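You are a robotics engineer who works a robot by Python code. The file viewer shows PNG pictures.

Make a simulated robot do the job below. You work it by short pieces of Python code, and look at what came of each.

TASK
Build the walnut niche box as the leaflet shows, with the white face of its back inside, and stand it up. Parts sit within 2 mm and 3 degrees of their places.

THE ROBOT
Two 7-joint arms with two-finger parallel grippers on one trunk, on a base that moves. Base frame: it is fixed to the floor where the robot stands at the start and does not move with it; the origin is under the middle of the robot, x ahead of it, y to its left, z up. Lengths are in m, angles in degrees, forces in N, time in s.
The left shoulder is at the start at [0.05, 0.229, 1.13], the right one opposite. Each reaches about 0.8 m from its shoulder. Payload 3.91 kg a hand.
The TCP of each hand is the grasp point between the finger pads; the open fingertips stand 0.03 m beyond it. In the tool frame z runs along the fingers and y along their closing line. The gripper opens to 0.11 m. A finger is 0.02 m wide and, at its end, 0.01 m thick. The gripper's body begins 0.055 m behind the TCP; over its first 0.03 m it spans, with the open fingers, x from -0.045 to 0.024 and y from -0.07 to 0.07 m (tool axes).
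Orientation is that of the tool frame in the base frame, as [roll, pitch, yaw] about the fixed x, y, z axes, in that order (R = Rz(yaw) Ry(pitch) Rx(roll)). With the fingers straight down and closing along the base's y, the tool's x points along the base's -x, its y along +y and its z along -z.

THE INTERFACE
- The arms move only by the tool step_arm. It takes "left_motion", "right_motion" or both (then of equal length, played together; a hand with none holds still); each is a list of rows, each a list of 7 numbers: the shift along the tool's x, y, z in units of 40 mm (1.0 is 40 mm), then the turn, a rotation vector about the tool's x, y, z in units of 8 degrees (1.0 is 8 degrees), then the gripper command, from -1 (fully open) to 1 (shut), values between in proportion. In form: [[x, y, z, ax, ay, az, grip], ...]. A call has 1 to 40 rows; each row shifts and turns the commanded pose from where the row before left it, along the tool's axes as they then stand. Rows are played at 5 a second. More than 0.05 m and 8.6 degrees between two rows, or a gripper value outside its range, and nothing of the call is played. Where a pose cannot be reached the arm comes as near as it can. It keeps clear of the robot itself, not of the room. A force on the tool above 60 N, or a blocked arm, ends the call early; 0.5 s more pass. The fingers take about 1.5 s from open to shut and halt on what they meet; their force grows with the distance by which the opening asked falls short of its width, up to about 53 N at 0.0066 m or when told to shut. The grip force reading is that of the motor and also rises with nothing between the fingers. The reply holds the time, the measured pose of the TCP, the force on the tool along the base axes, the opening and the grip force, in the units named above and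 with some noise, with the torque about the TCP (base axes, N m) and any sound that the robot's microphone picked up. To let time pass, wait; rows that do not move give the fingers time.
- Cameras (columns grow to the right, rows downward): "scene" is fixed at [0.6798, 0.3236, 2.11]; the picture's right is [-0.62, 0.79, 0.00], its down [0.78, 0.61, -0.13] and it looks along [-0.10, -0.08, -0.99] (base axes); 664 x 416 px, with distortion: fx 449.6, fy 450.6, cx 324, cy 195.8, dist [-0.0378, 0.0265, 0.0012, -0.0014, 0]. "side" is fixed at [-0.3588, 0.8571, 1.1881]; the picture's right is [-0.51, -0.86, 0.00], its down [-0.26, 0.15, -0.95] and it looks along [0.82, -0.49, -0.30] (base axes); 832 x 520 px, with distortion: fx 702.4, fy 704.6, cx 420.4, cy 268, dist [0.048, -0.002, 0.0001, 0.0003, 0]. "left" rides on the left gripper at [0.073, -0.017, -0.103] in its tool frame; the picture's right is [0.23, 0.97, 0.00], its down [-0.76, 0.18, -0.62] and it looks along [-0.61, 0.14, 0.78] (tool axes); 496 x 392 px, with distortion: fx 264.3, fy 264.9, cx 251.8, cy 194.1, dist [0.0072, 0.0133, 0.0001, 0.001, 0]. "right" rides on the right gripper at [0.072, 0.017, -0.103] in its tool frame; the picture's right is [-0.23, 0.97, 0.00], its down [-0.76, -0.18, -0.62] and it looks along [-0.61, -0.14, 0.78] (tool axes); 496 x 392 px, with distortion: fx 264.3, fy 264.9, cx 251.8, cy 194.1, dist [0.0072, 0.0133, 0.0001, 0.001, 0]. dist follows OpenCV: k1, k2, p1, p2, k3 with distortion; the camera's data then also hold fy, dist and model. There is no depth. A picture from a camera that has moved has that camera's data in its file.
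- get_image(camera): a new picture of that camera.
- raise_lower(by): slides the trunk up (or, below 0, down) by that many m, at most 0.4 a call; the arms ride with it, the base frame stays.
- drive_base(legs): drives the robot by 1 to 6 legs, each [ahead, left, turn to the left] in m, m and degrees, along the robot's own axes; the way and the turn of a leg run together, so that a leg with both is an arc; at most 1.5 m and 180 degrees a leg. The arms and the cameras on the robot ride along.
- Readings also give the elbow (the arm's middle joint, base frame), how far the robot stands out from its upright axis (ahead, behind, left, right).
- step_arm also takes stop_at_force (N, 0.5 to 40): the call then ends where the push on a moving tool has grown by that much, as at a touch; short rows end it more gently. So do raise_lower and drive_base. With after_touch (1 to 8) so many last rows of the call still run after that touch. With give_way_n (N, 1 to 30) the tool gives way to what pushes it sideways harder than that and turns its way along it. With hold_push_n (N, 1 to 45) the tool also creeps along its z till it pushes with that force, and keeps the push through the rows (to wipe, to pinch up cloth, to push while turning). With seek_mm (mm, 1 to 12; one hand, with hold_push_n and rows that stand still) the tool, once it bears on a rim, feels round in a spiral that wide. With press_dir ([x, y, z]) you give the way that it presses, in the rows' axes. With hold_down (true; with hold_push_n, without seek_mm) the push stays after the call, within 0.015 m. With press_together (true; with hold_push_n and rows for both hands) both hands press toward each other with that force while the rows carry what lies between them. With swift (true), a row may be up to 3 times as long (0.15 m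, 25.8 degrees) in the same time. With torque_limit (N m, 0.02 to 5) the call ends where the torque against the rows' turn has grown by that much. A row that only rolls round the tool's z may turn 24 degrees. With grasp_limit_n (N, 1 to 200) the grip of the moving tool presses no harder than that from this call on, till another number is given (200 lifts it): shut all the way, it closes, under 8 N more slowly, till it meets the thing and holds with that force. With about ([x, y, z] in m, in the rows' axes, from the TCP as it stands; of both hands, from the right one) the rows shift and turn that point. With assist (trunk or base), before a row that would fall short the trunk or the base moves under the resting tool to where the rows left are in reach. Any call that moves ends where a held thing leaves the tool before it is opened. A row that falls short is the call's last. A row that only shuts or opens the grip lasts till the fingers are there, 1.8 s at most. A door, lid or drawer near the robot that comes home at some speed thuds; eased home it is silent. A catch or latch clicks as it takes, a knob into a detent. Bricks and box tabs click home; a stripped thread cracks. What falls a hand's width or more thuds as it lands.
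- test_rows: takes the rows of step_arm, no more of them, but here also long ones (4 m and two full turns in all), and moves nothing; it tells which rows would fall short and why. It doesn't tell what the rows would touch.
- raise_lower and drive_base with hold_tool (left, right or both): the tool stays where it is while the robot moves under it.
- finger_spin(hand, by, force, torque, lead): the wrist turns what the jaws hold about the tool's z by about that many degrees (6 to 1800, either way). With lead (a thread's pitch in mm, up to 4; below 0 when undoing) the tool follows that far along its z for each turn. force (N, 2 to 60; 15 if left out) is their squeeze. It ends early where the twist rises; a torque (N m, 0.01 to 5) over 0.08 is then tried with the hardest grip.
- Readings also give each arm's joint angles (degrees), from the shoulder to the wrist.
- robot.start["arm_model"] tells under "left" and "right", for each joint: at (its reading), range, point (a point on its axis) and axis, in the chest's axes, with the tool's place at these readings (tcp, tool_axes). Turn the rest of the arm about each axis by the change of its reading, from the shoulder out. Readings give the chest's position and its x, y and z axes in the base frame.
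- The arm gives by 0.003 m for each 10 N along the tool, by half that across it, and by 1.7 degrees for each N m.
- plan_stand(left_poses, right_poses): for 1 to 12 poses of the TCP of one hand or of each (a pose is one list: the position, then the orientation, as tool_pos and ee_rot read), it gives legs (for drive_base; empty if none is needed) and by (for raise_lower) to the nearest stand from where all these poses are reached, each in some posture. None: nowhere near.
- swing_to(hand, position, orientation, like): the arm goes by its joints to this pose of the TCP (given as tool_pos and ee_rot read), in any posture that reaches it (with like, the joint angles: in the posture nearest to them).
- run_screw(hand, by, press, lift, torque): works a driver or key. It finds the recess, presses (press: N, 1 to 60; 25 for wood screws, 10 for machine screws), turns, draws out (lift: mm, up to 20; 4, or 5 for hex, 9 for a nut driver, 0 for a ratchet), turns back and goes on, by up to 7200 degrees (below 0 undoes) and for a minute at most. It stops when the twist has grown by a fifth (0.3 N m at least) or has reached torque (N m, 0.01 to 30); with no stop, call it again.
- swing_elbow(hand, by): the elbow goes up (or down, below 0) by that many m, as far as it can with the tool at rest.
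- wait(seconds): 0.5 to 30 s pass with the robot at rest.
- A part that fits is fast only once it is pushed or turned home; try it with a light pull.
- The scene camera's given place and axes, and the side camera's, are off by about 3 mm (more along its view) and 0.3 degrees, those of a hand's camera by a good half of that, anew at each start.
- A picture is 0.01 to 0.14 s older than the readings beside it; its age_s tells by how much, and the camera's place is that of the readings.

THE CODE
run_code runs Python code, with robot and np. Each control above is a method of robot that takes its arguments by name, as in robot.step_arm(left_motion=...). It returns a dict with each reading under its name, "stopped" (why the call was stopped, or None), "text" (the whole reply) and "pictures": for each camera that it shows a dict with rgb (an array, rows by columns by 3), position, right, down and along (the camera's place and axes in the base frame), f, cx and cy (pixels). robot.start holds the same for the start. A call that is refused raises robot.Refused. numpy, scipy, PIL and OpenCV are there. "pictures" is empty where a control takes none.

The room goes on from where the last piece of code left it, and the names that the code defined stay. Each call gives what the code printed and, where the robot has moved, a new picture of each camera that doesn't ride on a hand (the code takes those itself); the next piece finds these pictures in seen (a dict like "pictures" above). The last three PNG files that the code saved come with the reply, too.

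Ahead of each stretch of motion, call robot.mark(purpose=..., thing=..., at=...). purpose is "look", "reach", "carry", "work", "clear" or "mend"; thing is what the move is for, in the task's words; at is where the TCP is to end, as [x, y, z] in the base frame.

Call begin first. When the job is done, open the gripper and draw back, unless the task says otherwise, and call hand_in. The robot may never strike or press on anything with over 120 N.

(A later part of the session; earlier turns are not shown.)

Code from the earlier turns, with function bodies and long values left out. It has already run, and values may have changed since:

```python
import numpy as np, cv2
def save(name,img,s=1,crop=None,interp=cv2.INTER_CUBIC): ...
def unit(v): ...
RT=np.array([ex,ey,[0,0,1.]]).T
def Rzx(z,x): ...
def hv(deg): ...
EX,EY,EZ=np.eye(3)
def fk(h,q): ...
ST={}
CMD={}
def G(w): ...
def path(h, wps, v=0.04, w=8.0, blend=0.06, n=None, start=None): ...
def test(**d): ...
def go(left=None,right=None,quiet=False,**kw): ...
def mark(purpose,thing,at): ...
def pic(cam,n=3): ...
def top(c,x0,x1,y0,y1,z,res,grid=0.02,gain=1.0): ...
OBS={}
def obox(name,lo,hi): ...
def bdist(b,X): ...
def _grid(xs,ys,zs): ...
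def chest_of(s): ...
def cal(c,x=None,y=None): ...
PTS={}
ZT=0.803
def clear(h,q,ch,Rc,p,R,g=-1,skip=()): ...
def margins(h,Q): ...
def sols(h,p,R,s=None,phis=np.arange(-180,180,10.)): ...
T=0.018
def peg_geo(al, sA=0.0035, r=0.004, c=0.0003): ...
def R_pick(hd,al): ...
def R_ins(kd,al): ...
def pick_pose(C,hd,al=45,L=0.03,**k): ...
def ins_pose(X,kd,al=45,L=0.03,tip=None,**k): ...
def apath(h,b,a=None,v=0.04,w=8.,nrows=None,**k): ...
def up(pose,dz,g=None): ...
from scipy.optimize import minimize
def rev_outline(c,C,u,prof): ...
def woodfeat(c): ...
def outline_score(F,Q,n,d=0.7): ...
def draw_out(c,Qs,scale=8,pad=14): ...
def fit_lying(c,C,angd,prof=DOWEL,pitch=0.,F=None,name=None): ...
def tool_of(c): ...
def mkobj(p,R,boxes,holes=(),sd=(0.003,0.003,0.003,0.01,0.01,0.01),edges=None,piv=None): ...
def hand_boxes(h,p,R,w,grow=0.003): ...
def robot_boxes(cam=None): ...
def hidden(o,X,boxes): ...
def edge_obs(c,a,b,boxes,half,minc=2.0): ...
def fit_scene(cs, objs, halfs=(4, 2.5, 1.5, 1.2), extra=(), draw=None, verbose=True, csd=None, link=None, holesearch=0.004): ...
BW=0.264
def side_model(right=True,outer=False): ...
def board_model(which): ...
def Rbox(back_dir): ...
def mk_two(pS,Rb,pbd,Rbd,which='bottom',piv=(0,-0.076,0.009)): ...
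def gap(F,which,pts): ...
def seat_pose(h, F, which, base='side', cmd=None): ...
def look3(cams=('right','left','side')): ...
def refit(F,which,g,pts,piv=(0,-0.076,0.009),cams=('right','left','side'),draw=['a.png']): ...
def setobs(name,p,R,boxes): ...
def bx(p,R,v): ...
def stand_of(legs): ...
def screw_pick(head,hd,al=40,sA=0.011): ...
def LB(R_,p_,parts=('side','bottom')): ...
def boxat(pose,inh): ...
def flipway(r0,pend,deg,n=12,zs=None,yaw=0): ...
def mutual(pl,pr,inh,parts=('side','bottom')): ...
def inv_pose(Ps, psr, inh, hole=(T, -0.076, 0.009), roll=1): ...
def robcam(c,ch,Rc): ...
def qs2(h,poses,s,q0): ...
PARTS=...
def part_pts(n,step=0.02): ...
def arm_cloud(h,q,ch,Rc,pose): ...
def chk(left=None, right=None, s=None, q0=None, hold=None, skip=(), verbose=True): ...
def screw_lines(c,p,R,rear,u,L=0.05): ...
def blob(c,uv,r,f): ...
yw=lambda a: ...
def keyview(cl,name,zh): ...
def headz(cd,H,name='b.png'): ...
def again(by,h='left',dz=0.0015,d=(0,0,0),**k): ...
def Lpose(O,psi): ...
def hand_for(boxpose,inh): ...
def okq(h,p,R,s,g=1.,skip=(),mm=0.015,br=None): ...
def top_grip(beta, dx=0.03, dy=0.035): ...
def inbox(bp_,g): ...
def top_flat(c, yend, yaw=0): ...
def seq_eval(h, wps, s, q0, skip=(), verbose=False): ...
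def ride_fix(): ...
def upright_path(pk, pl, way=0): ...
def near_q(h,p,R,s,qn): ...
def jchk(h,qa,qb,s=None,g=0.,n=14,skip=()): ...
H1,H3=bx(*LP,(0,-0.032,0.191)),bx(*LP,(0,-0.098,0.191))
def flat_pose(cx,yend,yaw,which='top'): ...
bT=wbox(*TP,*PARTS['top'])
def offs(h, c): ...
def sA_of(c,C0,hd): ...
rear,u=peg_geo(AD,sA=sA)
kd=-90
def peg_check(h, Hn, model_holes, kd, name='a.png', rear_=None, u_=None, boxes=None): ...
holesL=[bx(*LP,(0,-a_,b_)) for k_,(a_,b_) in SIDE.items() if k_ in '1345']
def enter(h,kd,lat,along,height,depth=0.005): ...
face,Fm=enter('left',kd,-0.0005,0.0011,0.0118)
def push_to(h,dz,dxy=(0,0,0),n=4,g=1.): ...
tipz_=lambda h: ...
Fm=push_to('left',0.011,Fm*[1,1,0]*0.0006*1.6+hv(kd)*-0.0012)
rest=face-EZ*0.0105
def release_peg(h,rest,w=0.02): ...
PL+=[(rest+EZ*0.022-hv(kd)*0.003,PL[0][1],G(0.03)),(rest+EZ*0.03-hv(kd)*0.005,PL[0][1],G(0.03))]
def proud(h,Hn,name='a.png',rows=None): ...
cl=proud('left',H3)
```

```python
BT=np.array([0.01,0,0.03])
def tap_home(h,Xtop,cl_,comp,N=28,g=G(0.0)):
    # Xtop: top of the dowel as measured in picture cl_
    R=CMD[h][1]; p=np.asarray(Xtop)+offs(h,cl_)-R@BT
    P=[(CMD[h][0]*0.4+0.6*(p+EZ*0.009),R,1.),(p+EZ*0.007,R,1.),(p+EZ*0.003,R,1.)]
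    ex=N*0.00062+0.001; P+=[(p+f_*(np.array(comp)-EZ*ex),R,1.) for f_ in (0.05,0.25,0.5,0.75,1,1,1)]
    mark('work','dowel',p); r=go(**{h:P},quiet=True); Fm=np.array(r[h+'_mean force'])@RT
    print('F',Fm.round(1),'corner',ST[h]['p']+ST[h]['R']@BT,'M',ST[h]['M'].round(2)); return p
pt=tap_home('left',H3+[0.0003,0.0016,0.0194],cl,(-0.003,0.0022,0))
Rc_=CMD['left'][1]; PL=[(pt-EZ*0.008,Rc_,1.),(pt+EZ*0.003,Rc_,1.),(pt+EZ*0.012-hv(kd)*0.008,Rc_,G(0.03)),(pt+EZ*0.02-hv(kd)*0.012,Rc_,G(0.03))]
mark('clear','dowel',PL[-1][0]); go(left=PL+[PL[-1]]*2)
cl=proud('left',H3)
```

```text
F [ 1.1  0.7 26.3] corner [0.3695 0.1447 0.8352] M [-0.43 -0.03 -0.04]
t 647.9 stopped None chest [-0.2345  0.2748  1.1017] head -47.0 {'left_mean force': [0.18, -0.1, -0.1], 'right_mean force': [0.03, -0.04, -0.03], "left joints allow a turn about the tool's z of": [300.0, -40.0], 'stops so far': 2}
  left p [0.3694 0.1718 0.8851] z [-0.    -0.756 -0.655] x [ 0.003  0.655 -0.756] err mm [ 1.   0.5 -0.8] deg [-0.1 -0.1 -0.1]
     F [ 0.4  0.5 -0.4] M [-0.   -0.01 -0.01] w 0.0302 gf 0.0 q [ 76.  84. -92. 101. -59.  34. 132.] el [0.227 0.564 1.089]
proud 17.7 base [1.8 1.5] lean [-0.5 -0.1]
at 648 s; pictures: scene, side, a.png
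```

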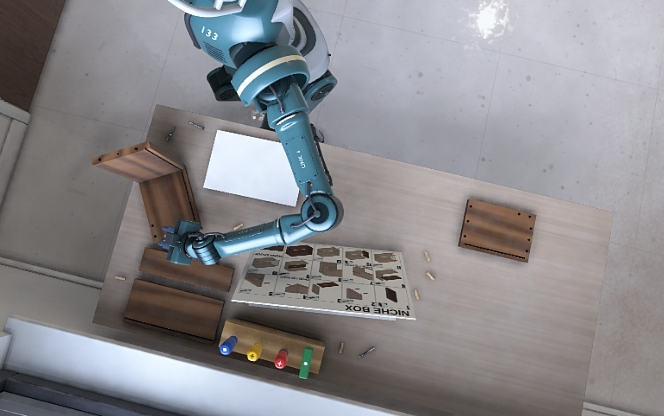

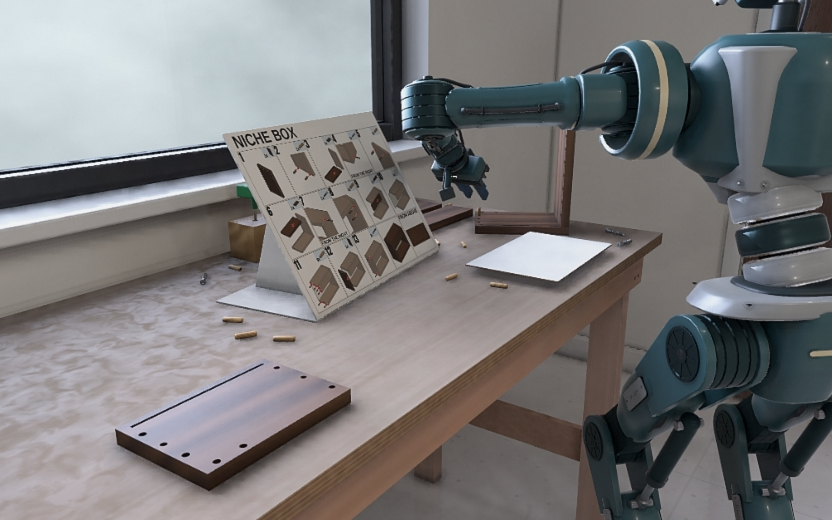

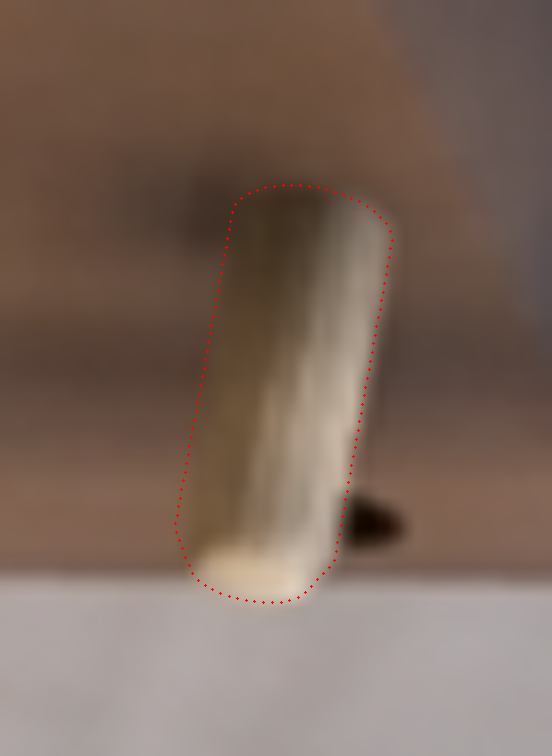

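```python
AD=52; hd=-87
b=pick_pose(PTS['d2'],hd,al=AD,sA=0.0045)+(G(0.03),)
look=(b[0]+EZ*0.05-hv(hd)*0.004,b[1],b[2])
PL=apath('left',look,outa=[0.02,0,0.1],inb=[-0.01,0.01,0.08])
q=chk(left=PL)
i2=ins_pose(H1+EZ*0.012,-92,al=AD,sA=0.0045)+(1.,)
chk(left=path('left',[b],start=look)+apath('left',i2,a=b,outa=[0,0,0.11],inb=[0.02,-0.02,0.11]),q0=q)
if test(left=PL):
    mark('reach','dowel',b[0])
    go(left=PL+[PL[-1]]*2)
    cl=pic('left',4); c=cal(cl); C,an,sc=fit_lying(c,PTS['d2'],93,name='b.png'); print(C,an,sc,PTS['d2'],tool_of(c)[0]); save('a.png',cl['rgb'],2)
```

```text
left n 24 err 0.0000 margin 41 jump 10 j2max 84 q [ 65.  50. -62.  47. -63.  54. -62.] el [0.27 0.4  1.02]
  right n 24 err 0.0000 margin 62 jump 1 j2max 82 q [ 59.  82. -81.  64.  31.  42. -33.] el [-0.55 -0.17  1.07]
   {'l-arm': (0.043, ('fore', 'leaflet', 18)), 'l-hand': (0.057, ('hand', 'top', 23)), 'l-finger': (0.043, ('finger', 'top', 23)), 'r-arm': (0.411, ('upper', 'table', 23)), 'r-hand': (0.568, ('hand', 'table', 0)), 'r-finger': (0.595, ('finger', 'table', 23)), 'l-r': (0.328, ('upper', 'upper', 0))}
  left n 27 err 0.0000 margin 31 jump 11 j2max 91 q [ 63.  91. -78. 109. -71.  43. 141.] el [0.2 0.6 1.1]
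  right n 27 err 0.0000 margin 62 jump 1 j2max 82 q [ 58.  82. -80.  64.  31.  42. -33.] el [-0.55 -0.17  1.07]
   {'l-arm': (0.041, ('fore', 'leaflet', 8)), 'l-hand': (0.007, ('hand', 'top', 2)), 'l-finger': (0.001, ('finger', 'table', 2)), 'r-arm': (0.411, ('upper', 'table', 26)), 'r-hand': (0.568, ('hand', 'table', 0)), 'r-finger': (0.595, ('finger', 'table', 26)), 'l-r': (0.328, ('upper', 'upper', 0))}
test(24 rows): every row is in reach
t 653.8 stopped None chest [-0.2338  0.2766  1.0976] head -47.0 {'left_mean force': [0.02, 0.07, -0.1], 'right_mean force': [0.07, 0.06, -0.16], "left joints allow a turn about the tool's z of": [110.0, -250.0], 'stops so far': 2}
  left p [0.5107 0.072  0.8756] z [ 0.042 -0.788 -0.614] x [ 0.037 -0.613  0.789] err mm [-1.1  0.6 -1.3] deg [-0.1  0.2  0.2]
     F [-0.3 -0.5 -0.5] M [ 0.01 -0.04 -0.02] w 0.0302 gf 0.0 q [ 70.  52. -72.  49. -55.  51. -64.] el [0.271 0.411 1.032]
[0.5165 0.0388 0.8043] 93.29766564320052 6.2772603034973145 [0.5135 0.0394 0.8043] [0.513  0.0717 0.8746]
at 654 s; pictures: scene, side, b.png, a.png
```

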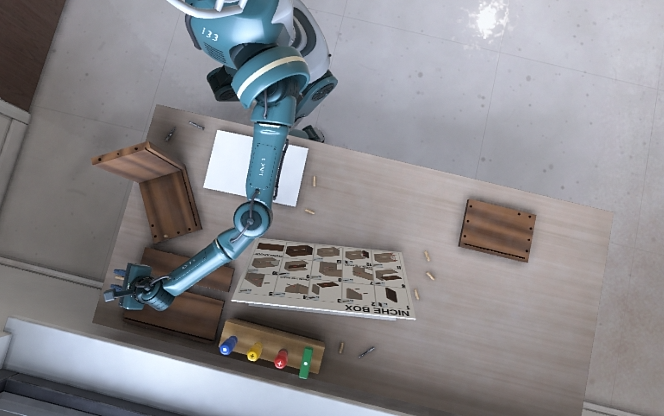

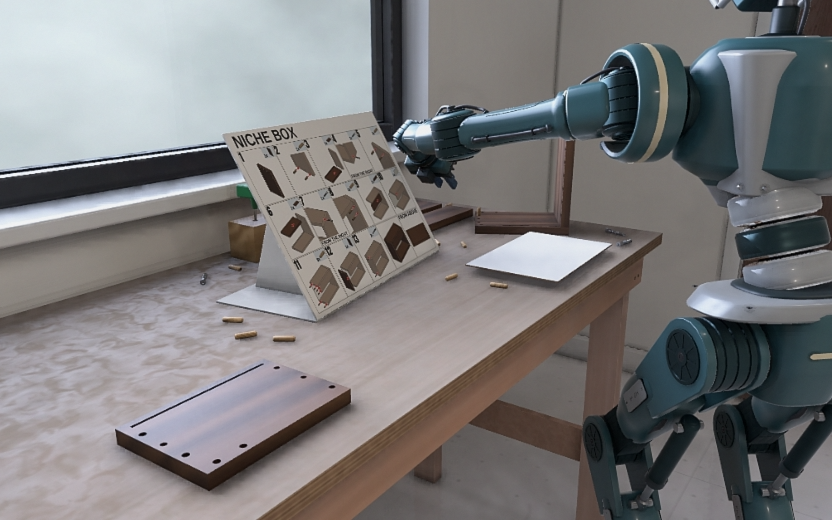

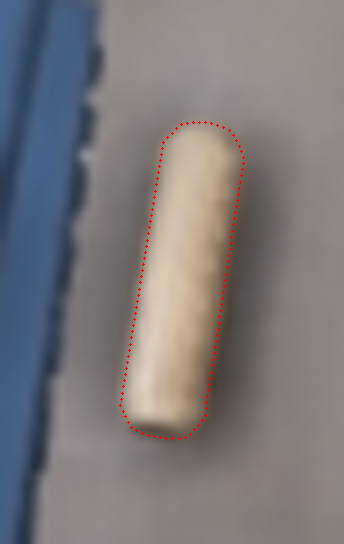

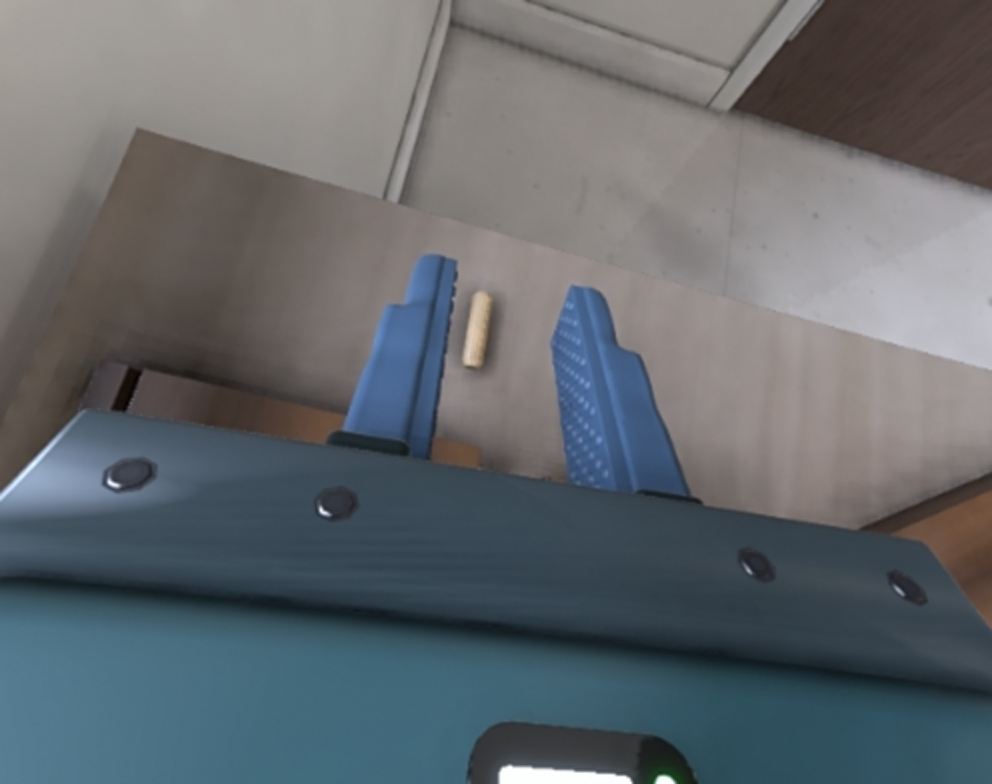

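```python
YB={'left':0.0009,'right':0.0}
def grab_peg(h,cl_,C,hd,al,sA=0.0045,w=0.016,dz=-0.0006,L=0.03,**k):
    p,R=pick_pose(np.r_[C[:2],ZT+k.get('r',0.004)]+offs(h,cl_),hd,al=al,sA=sA,L=L,**k); p=p-R[:,1]*YB[h]+EZ*dz
    P=path(h,[(p+EZ*0.016,R,G(w+0.004)),(p+EZ*0.0015,R,G(w))],v=0.016,blend=0.01)+[(p,R,G(w-0.004))]+[(p,R,1.)]*3
    mark('reach',k.get('name','dowel'),p); r=go(**{h:P},quiet=True)
    print('grab F',ST[h]['F'].round(1),'w',ST[h]['w'],'corner z %.4f'%((ST[h]['p']+ST[h]['R']@[-0.01,0,0.03])[2]-ZT),r['stopped']); return r
hd=an-180; r=grab_peg('left',cl,C,hd,AD)
if 0.004<ST['left']['w']<0.008:
    rear,u=peg_geo(AD,sA=0.0045); rear[1]=YB['left']; kd=-92
    R=R_ins(kd,AD); i2=(H1+EZ*0.012-R@(rear+0.03*u)+[0,-0.001,0],R,1.)
    PL=apath('left',i2,outa=[0,0,0.11],inb=[0.02,-0.02,0.11]); chk(left=PL)
    if test(left=PL):
        mark('carry','dowel',i2[0]-EZ*0.024); go(left=PL+[PL[-1]]*2)
        cl,d=peg_check('left',H1,[h_ for h_ in holesL if np.linalg.norm(h_-H3)>0.001],kd)
```

```text
grab F [-0.1  0.4  0. ] w 0.0062 corner z -0.0002 None
  left n 24 err 0.0000 margin 30 jump 11 j2max 91 q [ 70.  91. -84. 110. -72.  44. 142.] el [0.2  0.6  1.09]
  right n 24 err 0.0000 margin 62 jump 1 j2max 82 q [ 60.  82. -81.  64.  30.  42. -32.] el [-0.55 -0.17  1.07]
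   {'l-arm': (0.043, ('fore', 'leaflet', 6)), 'l-hand': (0.027, ('hand', 'top', 0)), 'l-finger': (0.021, ('finger', 'top', 0)), 'r-arm': (0.408, ('upper', 'table', 23)), 'r-hand': (0.568, ('hand', 'table', 0)), 'r-finger': (0.595, ('finger', 'table', 23)), 'l-r': (0.328, ('upper', 'upper', 0))}
test(24 rows): every row is in reach
t 661.4 stopped None chest [-0.2338  0.2765  1.0973] head -47.0 {'left_mean force': [0.35, -0.18, -0.37], 'right_mean force': [-0.13, 0.0, 0.06], "left joints allow a turn about the tool's z of": [310.0, -30.0], 'stops so far': 2}
  left p [0.3359 0.2236 0.8729] z [-0.025 -0.615 -0.788] x [ 0.03   0.787 -0.616] err mm [ 0.6  1.1 -0.3] deg [ 0.   0.1 -0.2]
     F [ 0.2  0.4 -0.1] M [-0.02  0.02  0.01] w 0.0062 gf 53.2 q [ 81.  91. -95. 110. -71.  44. 141.] el [0.204 0.598 1.089]
  hole [0.3355 0.2008 0.8183] seen at [1.5 0.6 0. ] r 0.0035 ct 65
  hole [0.3771 0.1105 0.8182] seen at [-7.4 -6.4  0. ] r 0.0038 ct 1
  hole [0.3493 0.0945 0.8182] seen at [ 5.2 -0.3  0. ] r 0.0039 ct 11
  tip [0.3365 0.2004 0.829 ] hole [0.337  0.2013 0.8183] lat 0.5 along -0.9 height 10.8 axis [-0.001  0.003 -1.   ] CMD tip [0.3355 0.1998 0.8303] read tip [0.3359 0.2009 0.8299]
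at 661 s; pictures: scene, side, a.png
```

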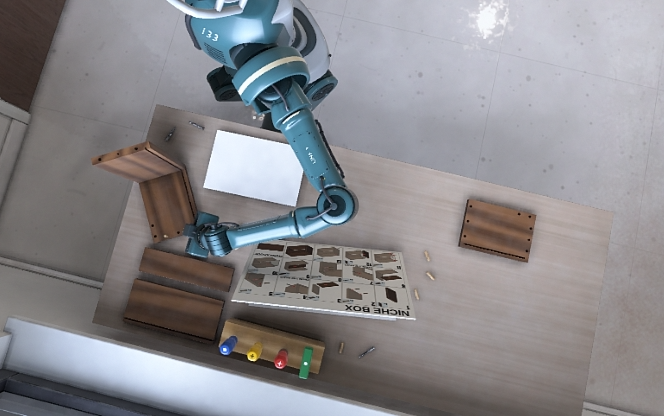

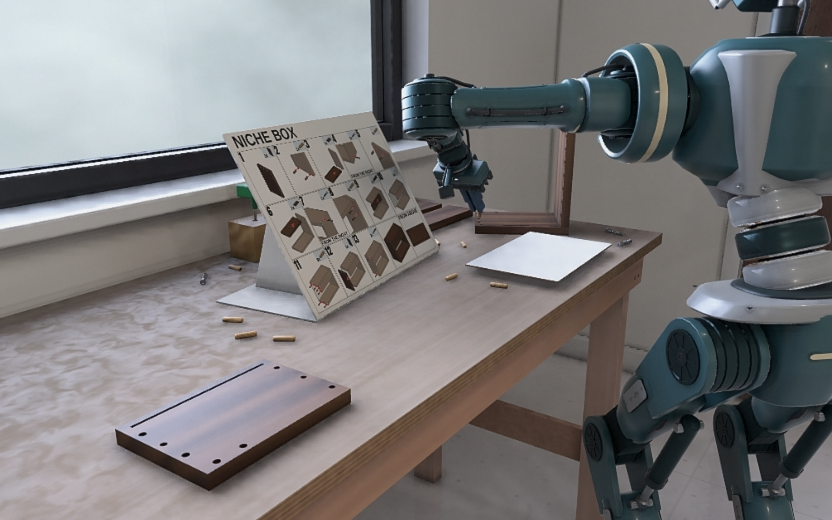

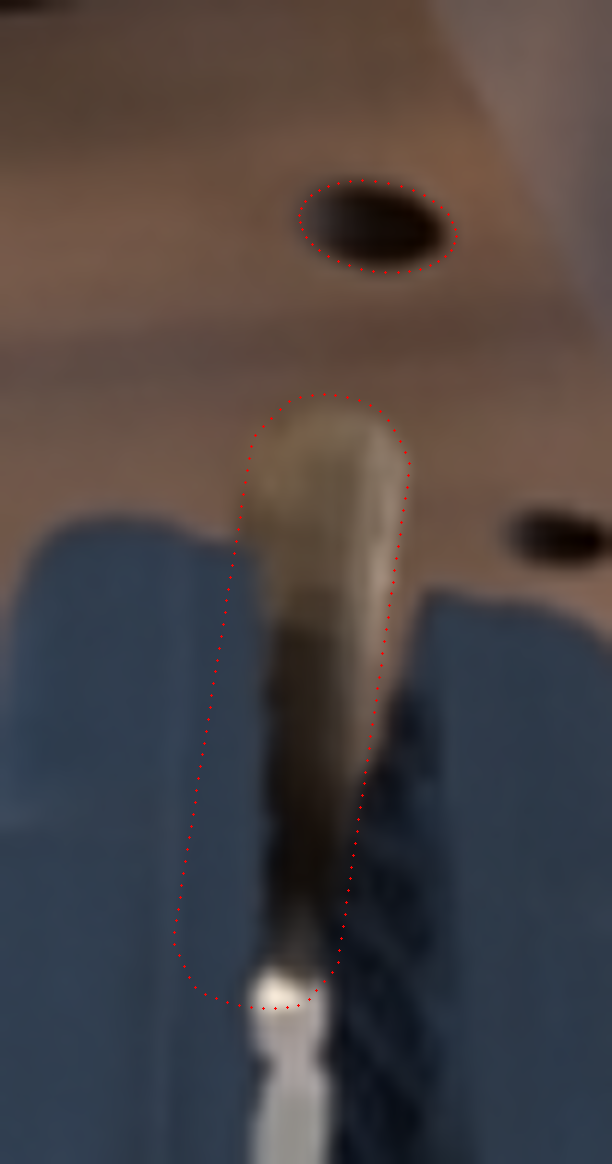

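```python
mark('work','dowel',CMD['left'][0]-EZ*0.024)
face,Fm=enter('left',kd,0.0005,0.0,0.0117)
tipz_=lambda h:(ST[h]['p']+ST[h]['R']@(rear+0.03*u))[2]-ZT-T
print('depth',tipz_('left'))
if Fm[2]<6.5:
    Fm=push_to('left',0.012,[-0.0013,0.0012,0]); print('depth',tipz_('left'))
    Fm=push_to('left',0.011,Fm*[1,1,0]*0.0006+[-0.0015,0.001,0]); print('depth',tipz_('left'))
cl=pic('left',2); save('a.png',cl['rgb'],8,crop=(200,80,310,200))
```

```text
t 663.1 stopped None chest [-0.2341  0.2767  1.0974] head -47.0 {'left_mean force': [-0.36, 1.65, 3.98], 'right_mean force': [-0.6, -0.1, -0.31], "left joints allow a turn about the tool's z of": [310.0, -30.0], 'stops so far': 2}
  left p [0.3365 0.2236 0.8565] z [-0.026 -0.618 -0.786] x [ 0.031  0.785 -0.618] err mm [ 0.6  1.2 -0. ] deg [-0.2  0.1 -0.3]
     F [-0.7  3.5  3.8] M [-0.02  0.07  0.01] w 0.0062 gf 52.8 q [ 79.  91. -96. 109. -71.  41. 140.] el [0.207 0.595 1.092]
F lat 0.3 along -1.7 up 4.0
depth -0.004662087707638634
F [ 0.3  0.6 14.6] p [0.3364 0.2239 0.8508] M [-0.29  0.    0.02] w 0.0062 cmd [0.3346 0.2236 0.8445] None {}
depth -0.010029030870991811
F [ 0.4  0.9 26.7] p [0.3363 0.2243 0.8471] M [-0.46  0.11  0.06] w 0.0063 cmd [0.3332 0.225  0.8335] None {}
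depth -0.0134339622786178
at 666 s; pictures: scene, side, a.png
```

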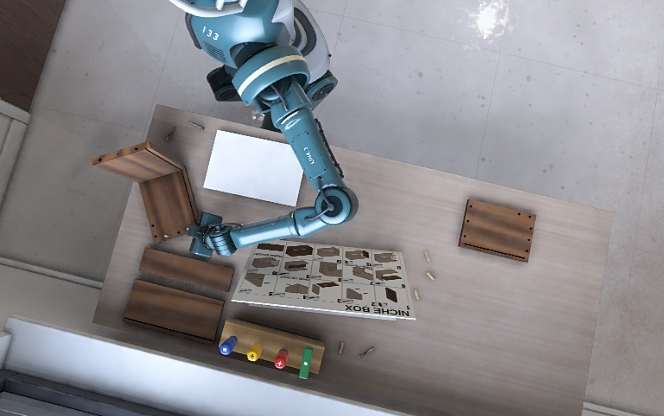

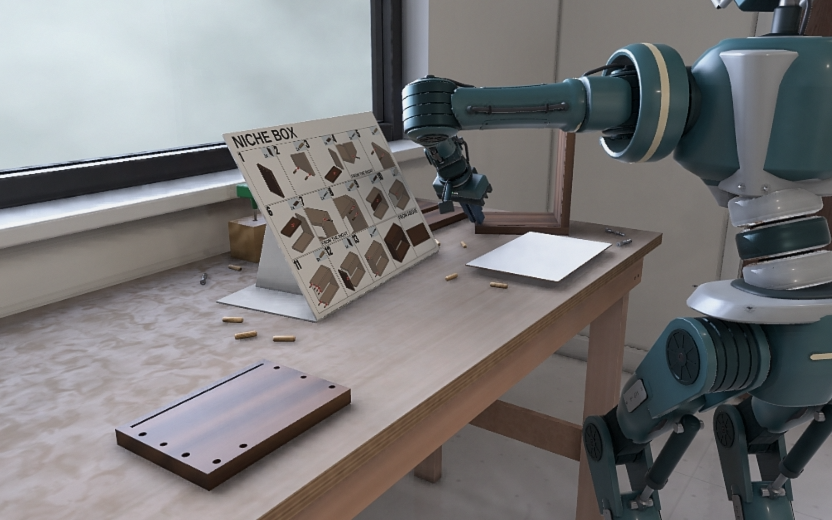

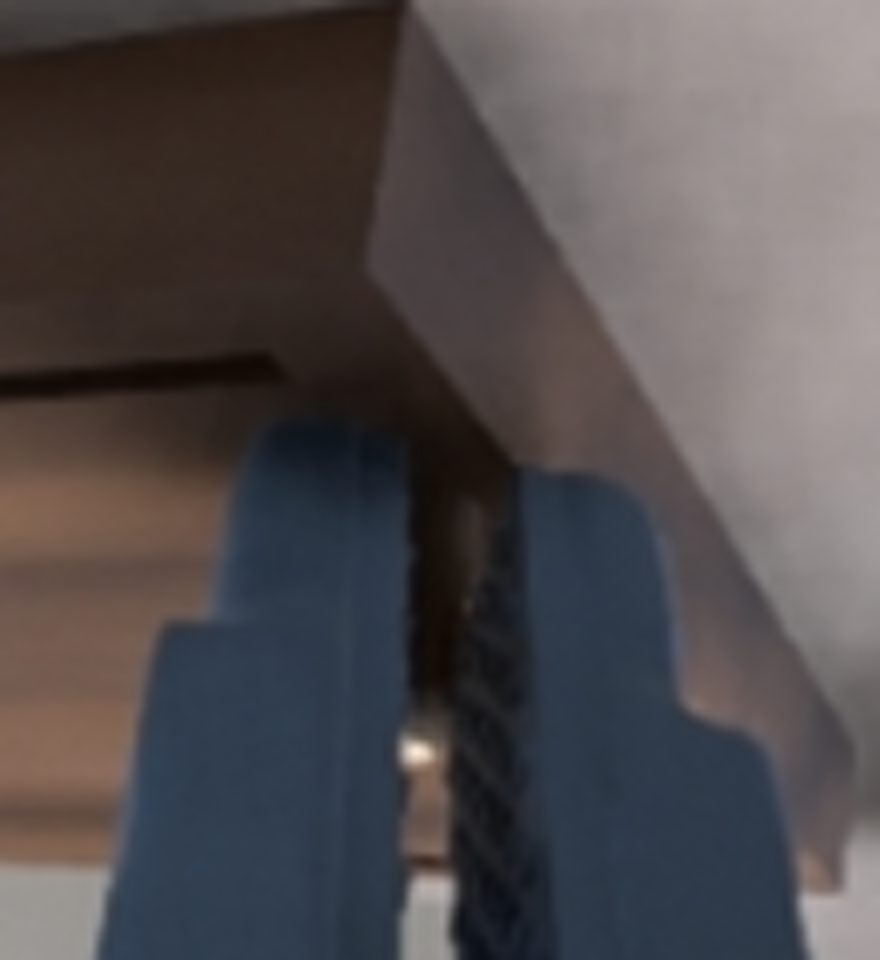

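```python
rest=face-EZ*0.012
PL=release_peg('left',rest); PL+=[(rest+EZ*0.022-hv(kd)*0.003,PL[0][1],G(0.03)),(rest+EZ*0.03-hv(kd)*0.005,PL[0][1],G(0.03))]
mark('clear','dowel',PL[-1][0])
go(left=PL+[PL[-1]]*2)
cl=proud('left',H1)
obox('drivers',[0.577,0.383,0.87],[0.613,0.567,1.0]); obox('rack',[0.556,0.365,0.8],[0.627,0.655,0.872])
def pusher(X,Y,tilt,cam=-1,g=1.,hd=90):
    z=np.sin(np.radians(tilt))*hv(hd)-np.cos(np.radians(tilt))*EZ; R=Rzx(z,cam*hv(hd))
    low=np.array([-cam*0.01,0,0.03]); return np.array([X,Y,ZT+0.005])-R@low,R,g
for tilt,hd_,cam in ((10,90,-1),(20,90,-1),(30,90,-1),(30,90,1),(30,45,1),(30,45,-1),(25,20,1)):
    p0=pusher(0.541,0.357,tilt,cam,hd=hd_); p1=pusher(0.57,0.18,tilt,cam,hd=hd_)
    for way in (0,1):
        P1=apath('left',p0,outa=[0.02,-0.03,0.08],inb=[0,-0.0,0.08],way=way)
        if len(P1)>30: continue
        o=seq_eval('left',[P1,path('left',[p1],start=p0)],None,ST['left']['q'],skip=('top',))
        print(tilt,hd_,cam,way,len(P1),o,clear('left',np.array(o[0][5]),*chest_of(None),p0[0],p0[1],1.,('top','table')) if o else '')
```

```text
t 668.4 stopped None chest [-0.2338  0.2749  1.0973] head -47.0 {'left_mean force': [0.12, -0.29, 0.16], 'right_mean force': [-0.07, -0.04, -0.04], "left joints allow a turn about the tool's z of": [310.0, -30.0], 'stops so far': 2}
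  left p [0.338  0.2292 0.8781] z [-0.026 -0.618 -0.786] x [ 0.033  0.785 -0.618] err mm [ 2.   1.8 -1.4] deg [-0.2  0.  -0.4]
     F [ 0.9 -0.4  0.6] M [-0.03  0.01 -0.03] w 0.0301 gf 0.0 q [ 79.  93. -93. 110. -70.  45. 140.] el [0.2   0.603 1.095]
proud 18.7 base [-0.6 -1.2] lean [-0.4  0.3]
10 90 -1 0 25 None 
10 90 -1 1 25 None 
20 90 -1 0 25 None 
20 90 -1 1 25 None 
30 90 -1 0 25 None 
30 90 -1 1 26 None 
30 90 1 0 11 None 
30 45 1 0 12 [(29, 91, 7, 66, (0.015, 'f:leaflet'), [78.0, 68.0, -91.0, 70.0, -120.0, 80.0, 100.0]), (11, 65, 17, 58, (0.025, 'f:leaflet'), [81.0, 25.0, -94.0, 13.0, -115.0, 77.0, 86.0])] {'arm': (0.018, 'f:leaflet'), 'hand': (0.014, 'h:drivers'), 'finger': (0.003, 'f:rack')}
30 45 -1 0 20 None 
25 20 1 0 14 [(30, 92, 7, 78, (-0.003, 'f:leaflet'), [74.0, 76.0, -86.0, 76.0, -115.0, 69.0, 74.0]), (40, 73, 9, 37, (0.001, 'f:leaflet'), [80.0, 42.0, -88.0, 42.0, -115.0, 72.0, 72.0])] {'arm': (-0.002, 'f:leaflet'), 'hand': (0.007, 'h:drivers'), 'finger': (0.001, 'f:rack')}
at 668 s; pictures: scene, side, a.png
```

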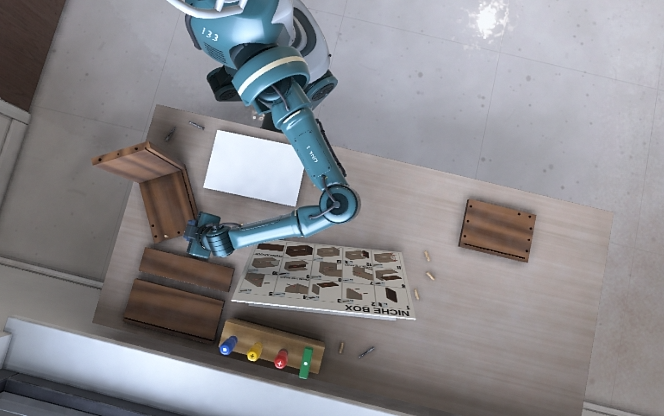

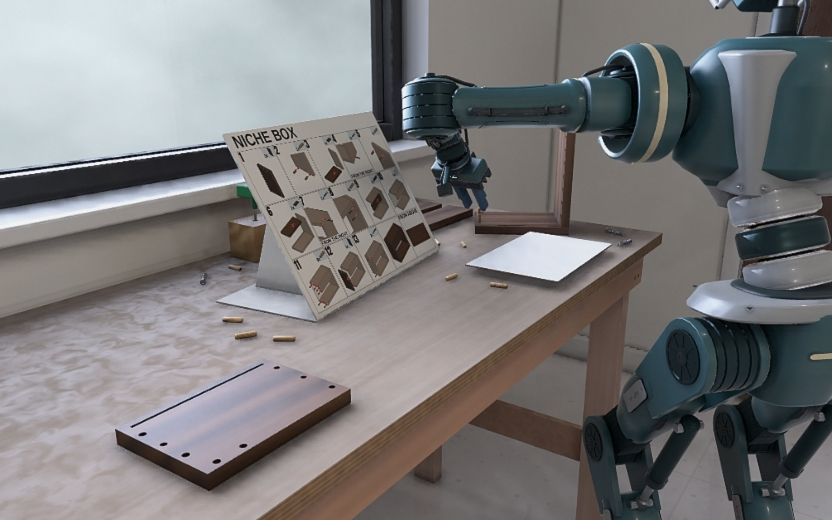

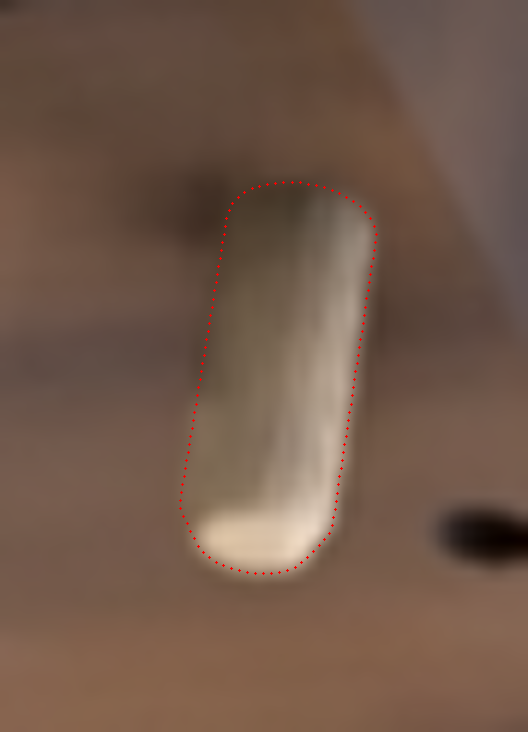

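```python
def swivels(h,p,R,s=None,g=1.,skip=(),br=1):
    ch,Rc=chest_of(s); Q=sols(h,p,R,s,np.arange(-180,180,12.)); out=[]
    for q,m in zip(Q,margins(h,Q) if len(Q) else []):
        if m>8 and q[0]>30 and q[2]<0 and np.sign(q[5])==br: out.append((q[:7].round(0).tolist(),round(m),round((Rc@fk(h,q[:7])[2][3]+ch)[2],2),clear(h,q[:7],ch,Rc,p,R,g,skip)['arm']))
    return out
for (X,Y,tilt,hd_) in ((0.541,0.357,35,55),(0.541,0.357,45,45),(0.541,0.357,45,65),(0.57,0.32,45,45),(0.57,0.25,45,30),(0.57,0.18,45,20),(0.57,0.18,50,45)):
    p0=pusher(X,Y,tilt,1,hd=hd_); print((X,Y,tilt,hd_),clear('left',ST['left']['q'],*chest_of(None),p0[0],p0[1],1.,('top','table'))['hand'])
    for x in swivels('left',p0[0],p0[1],skip=('top',))[::2]: print('    ',x)
```

```text
(0.541, 0.357, 35, 55) (0.027, 'h:drivers')
     ([48.0, 57.0, -41.0, 66.0, -149.0, 98.0, 98.0], 15, np.float64(0.99), (0.017, 'f:leaflet'))
     ([71.0, 64.0, -82.0, 66.0, -128.0, 89.0, 108.0], 26, np.float64(1.05), (0.023, 'f:leaflet'))
     ([98.0, 60.0, -126.0, 66.0, -109.0, 77.0, 114.0], 21, np.float64(1.11), (0.039, 'f:leaflet'))
(0.541, 0.357, 45, 45) (0.022, 'h:rail')
     ([49.0, 63.0, -54.0, 76.0, -151.0, 93.0, 101.0], 13, np.float64(1.0), (0.023, 'f:leaflet'))
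     ([82.0, 66.0, -103.0, 76.0, -132.0, 84.0, 113.0], 31, np.float64(1.07), (0.035, 'f:leaflet'))
(0.541, 0.357, 45, 65) (0.023, 'h:rail')
     ([61.0, 54.0, -63.0, 57.0, -147.0, 101.0, 111.0], 14, np.float64(1.01), (0.038, 'f:leaflet'))
     ([80.0, 55.0, -100.0, 57.0, -125.0, 93.0, 120.0], 22, np.float64(1.06), (0.049, 'f:leaflet'))
     ([97.0, 50.0, -135.0, 57.0, -104.0, 82.0, 124.0], 12, np.float64(1.11), (0.062, 'w:rail'))
(0.57, 0.32, 45, 45) (0.026, 'h:rail')
     ([60.0, 54.0, -62.0, 62.0, -151.0, 90.0, 99.0], 13, np.float64(1.01), (0.039, 'u:foot'))
     ([81.0, 56.0, -101.0, 62.0, -131.0, 82.0, 108.0], 33, np.float64(1.06), (0.053, 'f:leaflet'))
     ([98.0, 51.0, -136.0, 62.0, -112.0, 71.0, 115.0], 11, np.float64(1.11), (0.061, 'w:rail'))
(0.57, 0.25, 45, 30) (0.023, 'h:rail')
     ([61.0, 51.0, -64.0, 64.0, -153.0, 84.0, 92.0], 11, np.float64(1.0), (0.04, 'u:foot'))
     ([81.0, 53.0, -100.0, 64.0, -134.0, 76.0, 102.0], 30, np.float64(1.06), (0.061, 'w:rail'))
     ([98.0, 47.0, -134.0, 64.0, -116.0, 66.0, 110.0], 13, np.float64(1.11), (0.061, 'w:rail'))
(0.57, 0.18, 45, 20) (0.022, 'h:rail')
     ([64.0, 44.0, -67.0, 60.0, -153.0, 79.0, 86.0], 11, np.float64(1.0), (0.058, 'u:foot'))
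     ([80.0, 46.0, -99.0, 60.0, -135.0, 72.0, 96.0], 29, np.float64(1.06), (0.061, 'w:rail'))
     ([95.0, 41.0, -130.0, 60.0, -117.0, 62.0, 104.0], 17, np.float64(1.11), (0.061, 'w:rail'))
(0.57, 0.18, 50, 45) (0.019, 'h:rail')
     ([64.0, 15.0, -10.0, 23.0, 145.0, 83.0, 87.0], 19, np.float64(0.99), (0.044, 'u:L1'))
     ([77.0, 24.0, -97.0, 23.0, -134.0, 81.0, 103.0], 21, np.float64(1.03), (0.051, 'w:rail'))
     ([82.0, 22.0, -122.0, 23.0, -111.0, 77.0, 105.0], 21, np.float64(1.05), (0.051, 'w:rail'))
at 668 s; pictures: none, as the robot has not moved
```

```python
Rp=R_pick(40,47); low=np.array([-0.01,0,0.03]); cpt=np.array([-0.003,-0.0154,0])
def pp(X,Y,z=0.007): return (np.array([X,Y,ZT+z])-cpt-Rp@low,Rp,1.)   # X,Y: where the finger touches the board's edge
p0=pp(0.531,0.355); p1=pp(0.531,0.323)
P1=apath('left',up(p0,0.02),outa=[0.03,-0.05,0.07],inb=[0,-0.01,0.06])[:-1]; P1+=path('left',[up(p0,0.02),p0,pp(0.531,0.345),p1],start=P1[-1],v=0.012,blend=0.006)
chk(left=P1,skip=('top',))
Fp=np.vstack([_grid([-0.01,0.01],[-0.01,0.01],[0.03,0.02,0.008]),_grid([-0.011,0.011],[-0.016,0.016],[0.008,0,-0.02,-0.05])])
print('rack',min(bdist(OBS['rack'],Fp@Rp.T+p[0]).min() for p in P1[-8:]),'top at start',bdist(bT,Fp@Rp.T+p0[0]).min())
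test(left=P1)
```

```text
left n 20 err 0.0000 margin 26 jump 7 j2max 91 q [  82.   66. -104.   80. -136.   84.  113.] el [0.27 0.48 1.07]
  right n 20 err 0.0000 margin 62 jump 1 j2max 82 q [ 59.  82. -81.  64.  31.  42. -32.] el [-0.55 -0.17  1.07]
   {'l-arm': (0.031, ('fore', 'leaflet', 15)), 'l-hand': (0.021, ('hand', 'rail', 16)), 'l-finger': (0.005, ('finger', 'rack', 15)), 'r-arm': (0.407, ('upper', 'table', 0)), 'r-hand': (0.568, ('hand', 'table', 0)), 'r-finger': (0.595, ('finger', 'table', 19)), 'l-r': (0.328, ('upper', 'upper', 0))}
rack 0.005123302824291964 top at start 0.0032744639490336954
test(20 rows): every row is in reach
at 668 s; pictures: scene, side
```

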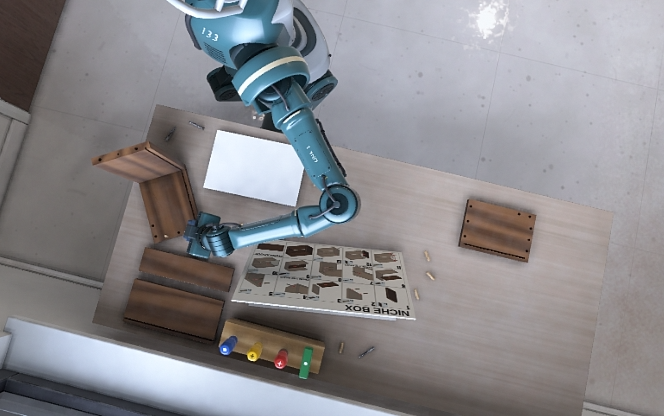

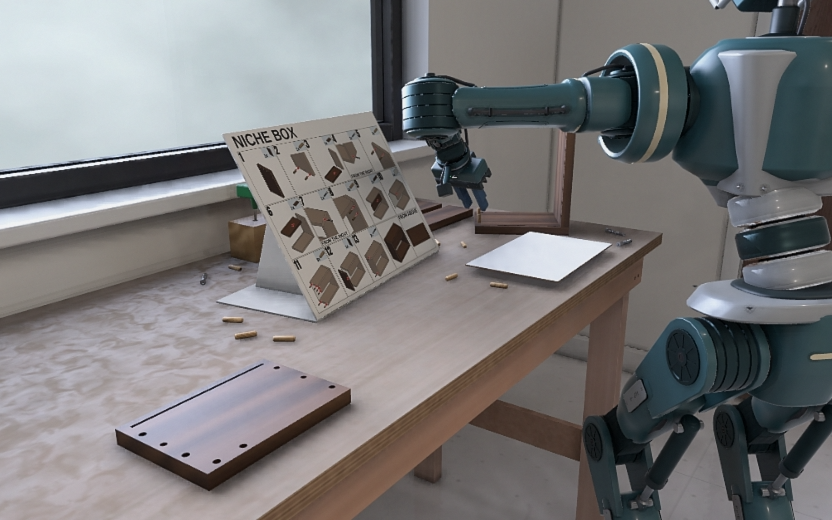

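```python
PA=apath('left',up(p0,0.02),outa=[0.03,-0.05,0.07],inb=[0,-0.01,0.05])
mark('reach','top board',p0[0])
go(left=PA+[PA[-1]]*2)
print(clear('left',ST['left']['q'],*chest_of(None),ST['left']['p'],ST['left']['R'],1.))
cl=pic('left',3); c=cal(cl); save('a.png',cl['rgb'],2); save('b.png',top(c,0.48,0.64,0.30,0.42,ZT,0.0002,grid=0.01,gain=1.5))
```

```text
t 671.8 stopped None chest [-0.2345  0.2746  1.0992] head -47.0 {'left_mean force': [0.43, 0.04, -0.54], 'right_mean force': [0.13, -0.43, -0.06], "left joints allow a turn about the tool's z of": [290.0, -60.0], 'stops so far': 2}
  left p [0.523  0.3604 0.8528] z [ 0.559  0.469 -0.683] x [0.525 0.437 0.73 ] err mm [ 0.6 -0.3 -2.2] deg [ 0.   0.2 -0.1]
     F [-0.5 -0.2  0.1] M [0.04 0.04 0.02] w 0.0 gf 40.8 q [  84.   72. -104.   84. -136.   84.  111.] el [0.257 0.506 1.083]
{'arm': (0.035, 'f:leaflet'), 'hand': (0.039, 'h:rail'), 'finger': (0.005, 'f:rack')}
at 672 s; pictures: scene, side, a.png, b.png
```

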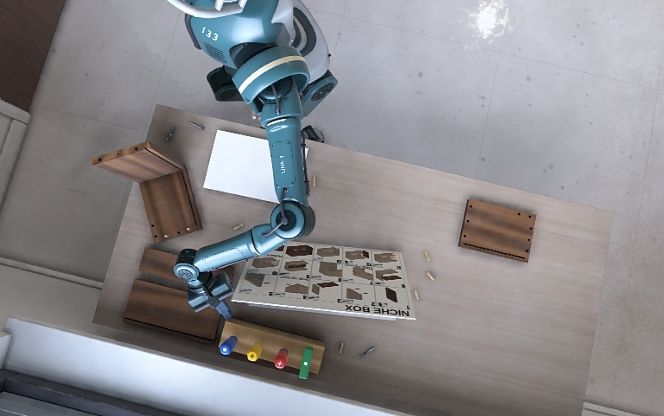

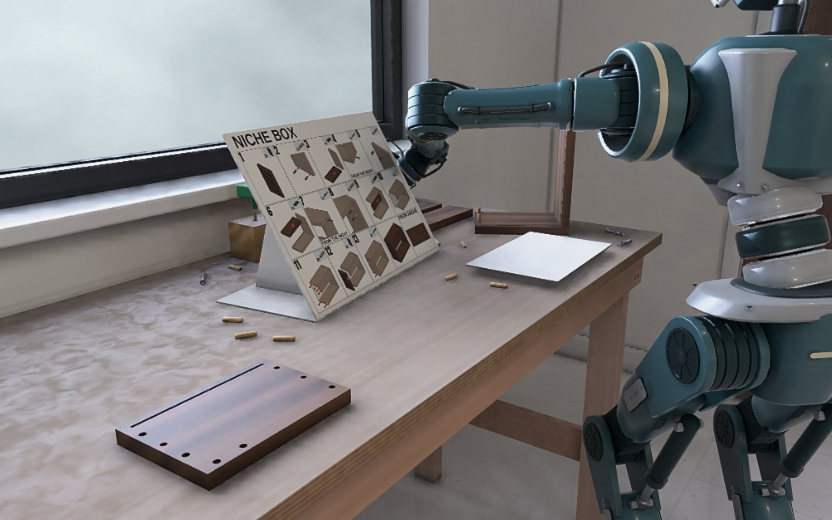

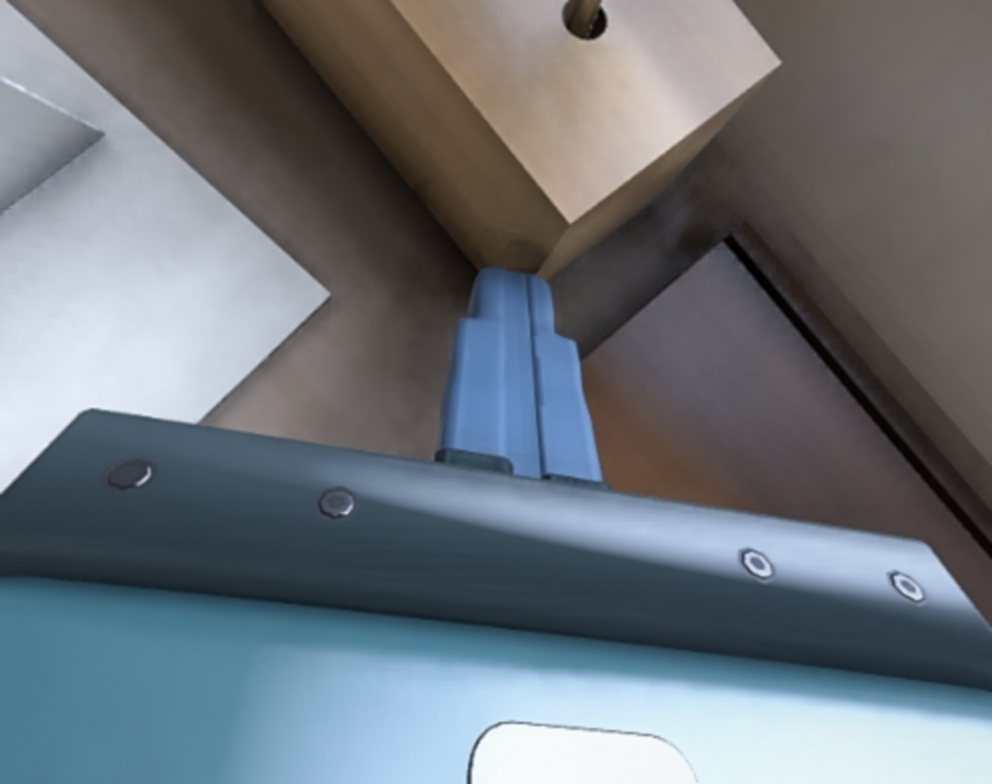

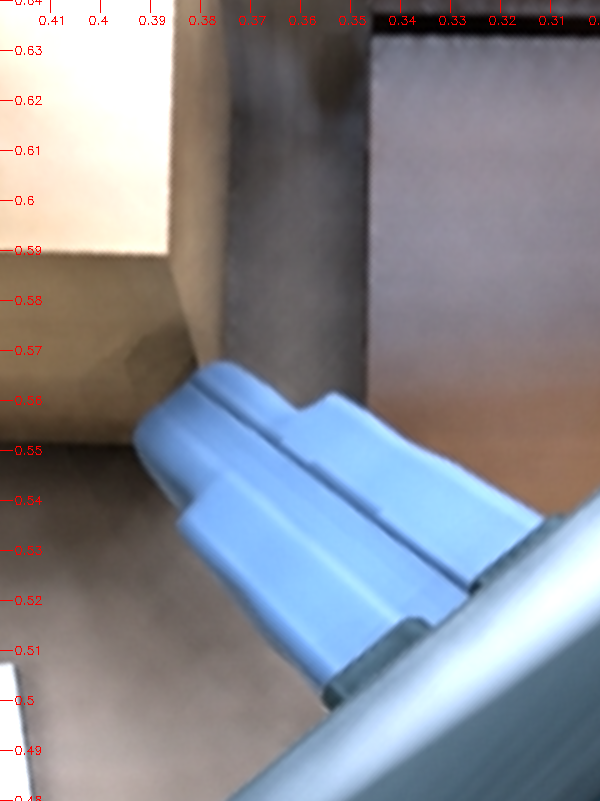

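```python
obox('rack',[0.551,0.375,0.8],[0.627,0.66,0.872]); OBS['foot']=OBS['foot']; 
zc=0.0085
w=[pp(0.529,0.3545,zc+0.008),pp(0.529,0.354,zc),pp(0.529,0.345,zc),pp(0.529,0.332,zc)]
P=path('left',w,v=0.011,blend=0.004)
w=[pp(0.535,0.3365,zc),pp(0.568,0.3395,zc),pp(0.577,0.336,zc)]; P+=path('left',w,start=P[-1],v=0.018,blend=0.005)
P+=path('left',[pp(0.5735,0.25,zc)],start=P[-1],v=0.016)
print('rack',min(bdist(OBS['rack'],Fp@Rp.T+p[0]).min() for p in P)); chk(left=P,skip=('top',))
if test(left=P):
    mark('work','top board',P[-1][0]); go(left=P+[P[-1]]*2)
    cl,cs=pic('left',3),pic('scene',3)
    Tm=mkobj(*flat_pose(0.568,-0.014,0),[PARTS['top']],piv=(-BW/2,-0.061,0.191),sd=(0.006,0.006,0.0002,0.001,0.001,0.06))
    Ft,cc=fit_scene([cl,cs],{'top':Tm},halfs=(10,6,4,2.5,1.5),draw=['a.png','b.png'],csd={'scene':[0.0005]*3+[0.0002]*3})
    TP=Ft['top']; print([bx(*TP,v).round(4) for v in ((-BW,-0.122,0.182),(-BW,0,0.182),(0,-0.122,0.182),(0,0,0.182),(-BW/2,-0.061,0.182))])
```

```text
rack 0.0038823350676563664
  left n 16 err 0.0000 margin 27 jump 5 j2max 71 q [  82.   48. -105.   56. -131.   80.  107.] el [0.28 0.38 1.06]
  right n 16 err 0.0000 margin 62 jump 1 j2max 82 q [ 61.  82. -83.  64.  32.  42. -33.] el [-0.55 -0.17  1.07]
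   {'l-arm': (0.03, ('fore', 'leaflet', 7)), 'l-hand': (0.023, ('hand', 'rail', 6)), 'l-finger': (0.004, ('finger', 'rack', 0)), 'r-arm': (0.409, ('upper', 'table', 0)), 'r-hand': (0.568, ('hand', 'table', 0)), 'r-finger': (0.595, ('finger', 'table', 15)), 'l-r': (0.328, ('upper', 'upper', 0))}
test(16 rows): every row is in reach
t 675.5 stopped None chest [-0.2349  0.2748  1.0993] head -47.0 {'left_mean force': [-1.01, 1.53, 3.15], 'right_mean force': [-0.43, 0.04, -0.22], "left joints allow a turn about the tool's z of": [280.0, -70.0], 'stops so far': 2}
  left p [0.566  0.2581 0.8377] z [ 0.56   0.471 -0.682] x [0.523 0.438 0.731] err mm [1.1 2.4 1.2] deg [0.1 0.  0. ]
     F [-0.7  2.5  3.7] M [ 0.05 -0.02  0.02] w 0.0 gf 40.2 q [  81.   48. -102.   56. -132.   80.  107.] el [0.277 0.388 1.062]
top moved [-0.6  5.9 -0. ] [ 0.    0.   -0.82] sd [0.6 0.6 0.2] [0.06 0.06 0.19]
 cams [('left', [0.8, 0.7, 0.6]), ('scene', [-0.3, -0.3, 0.1])]
 fits [('left', 'top', 16, 0.2), ('scene', 'top', 13, 0.5)]
[array([ 0.5046, -0.0073,  0.8182]), array([ 0.6266, -0.009 ,  0.8182]), array([0.5083, 0.2567, 0.8182]), array([0.6303, 0.255 , 0.8182]), array([0.5674, 0.1239, 0.8182])]
at 676 s; pictures: scene, side, a.png, b.png
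```

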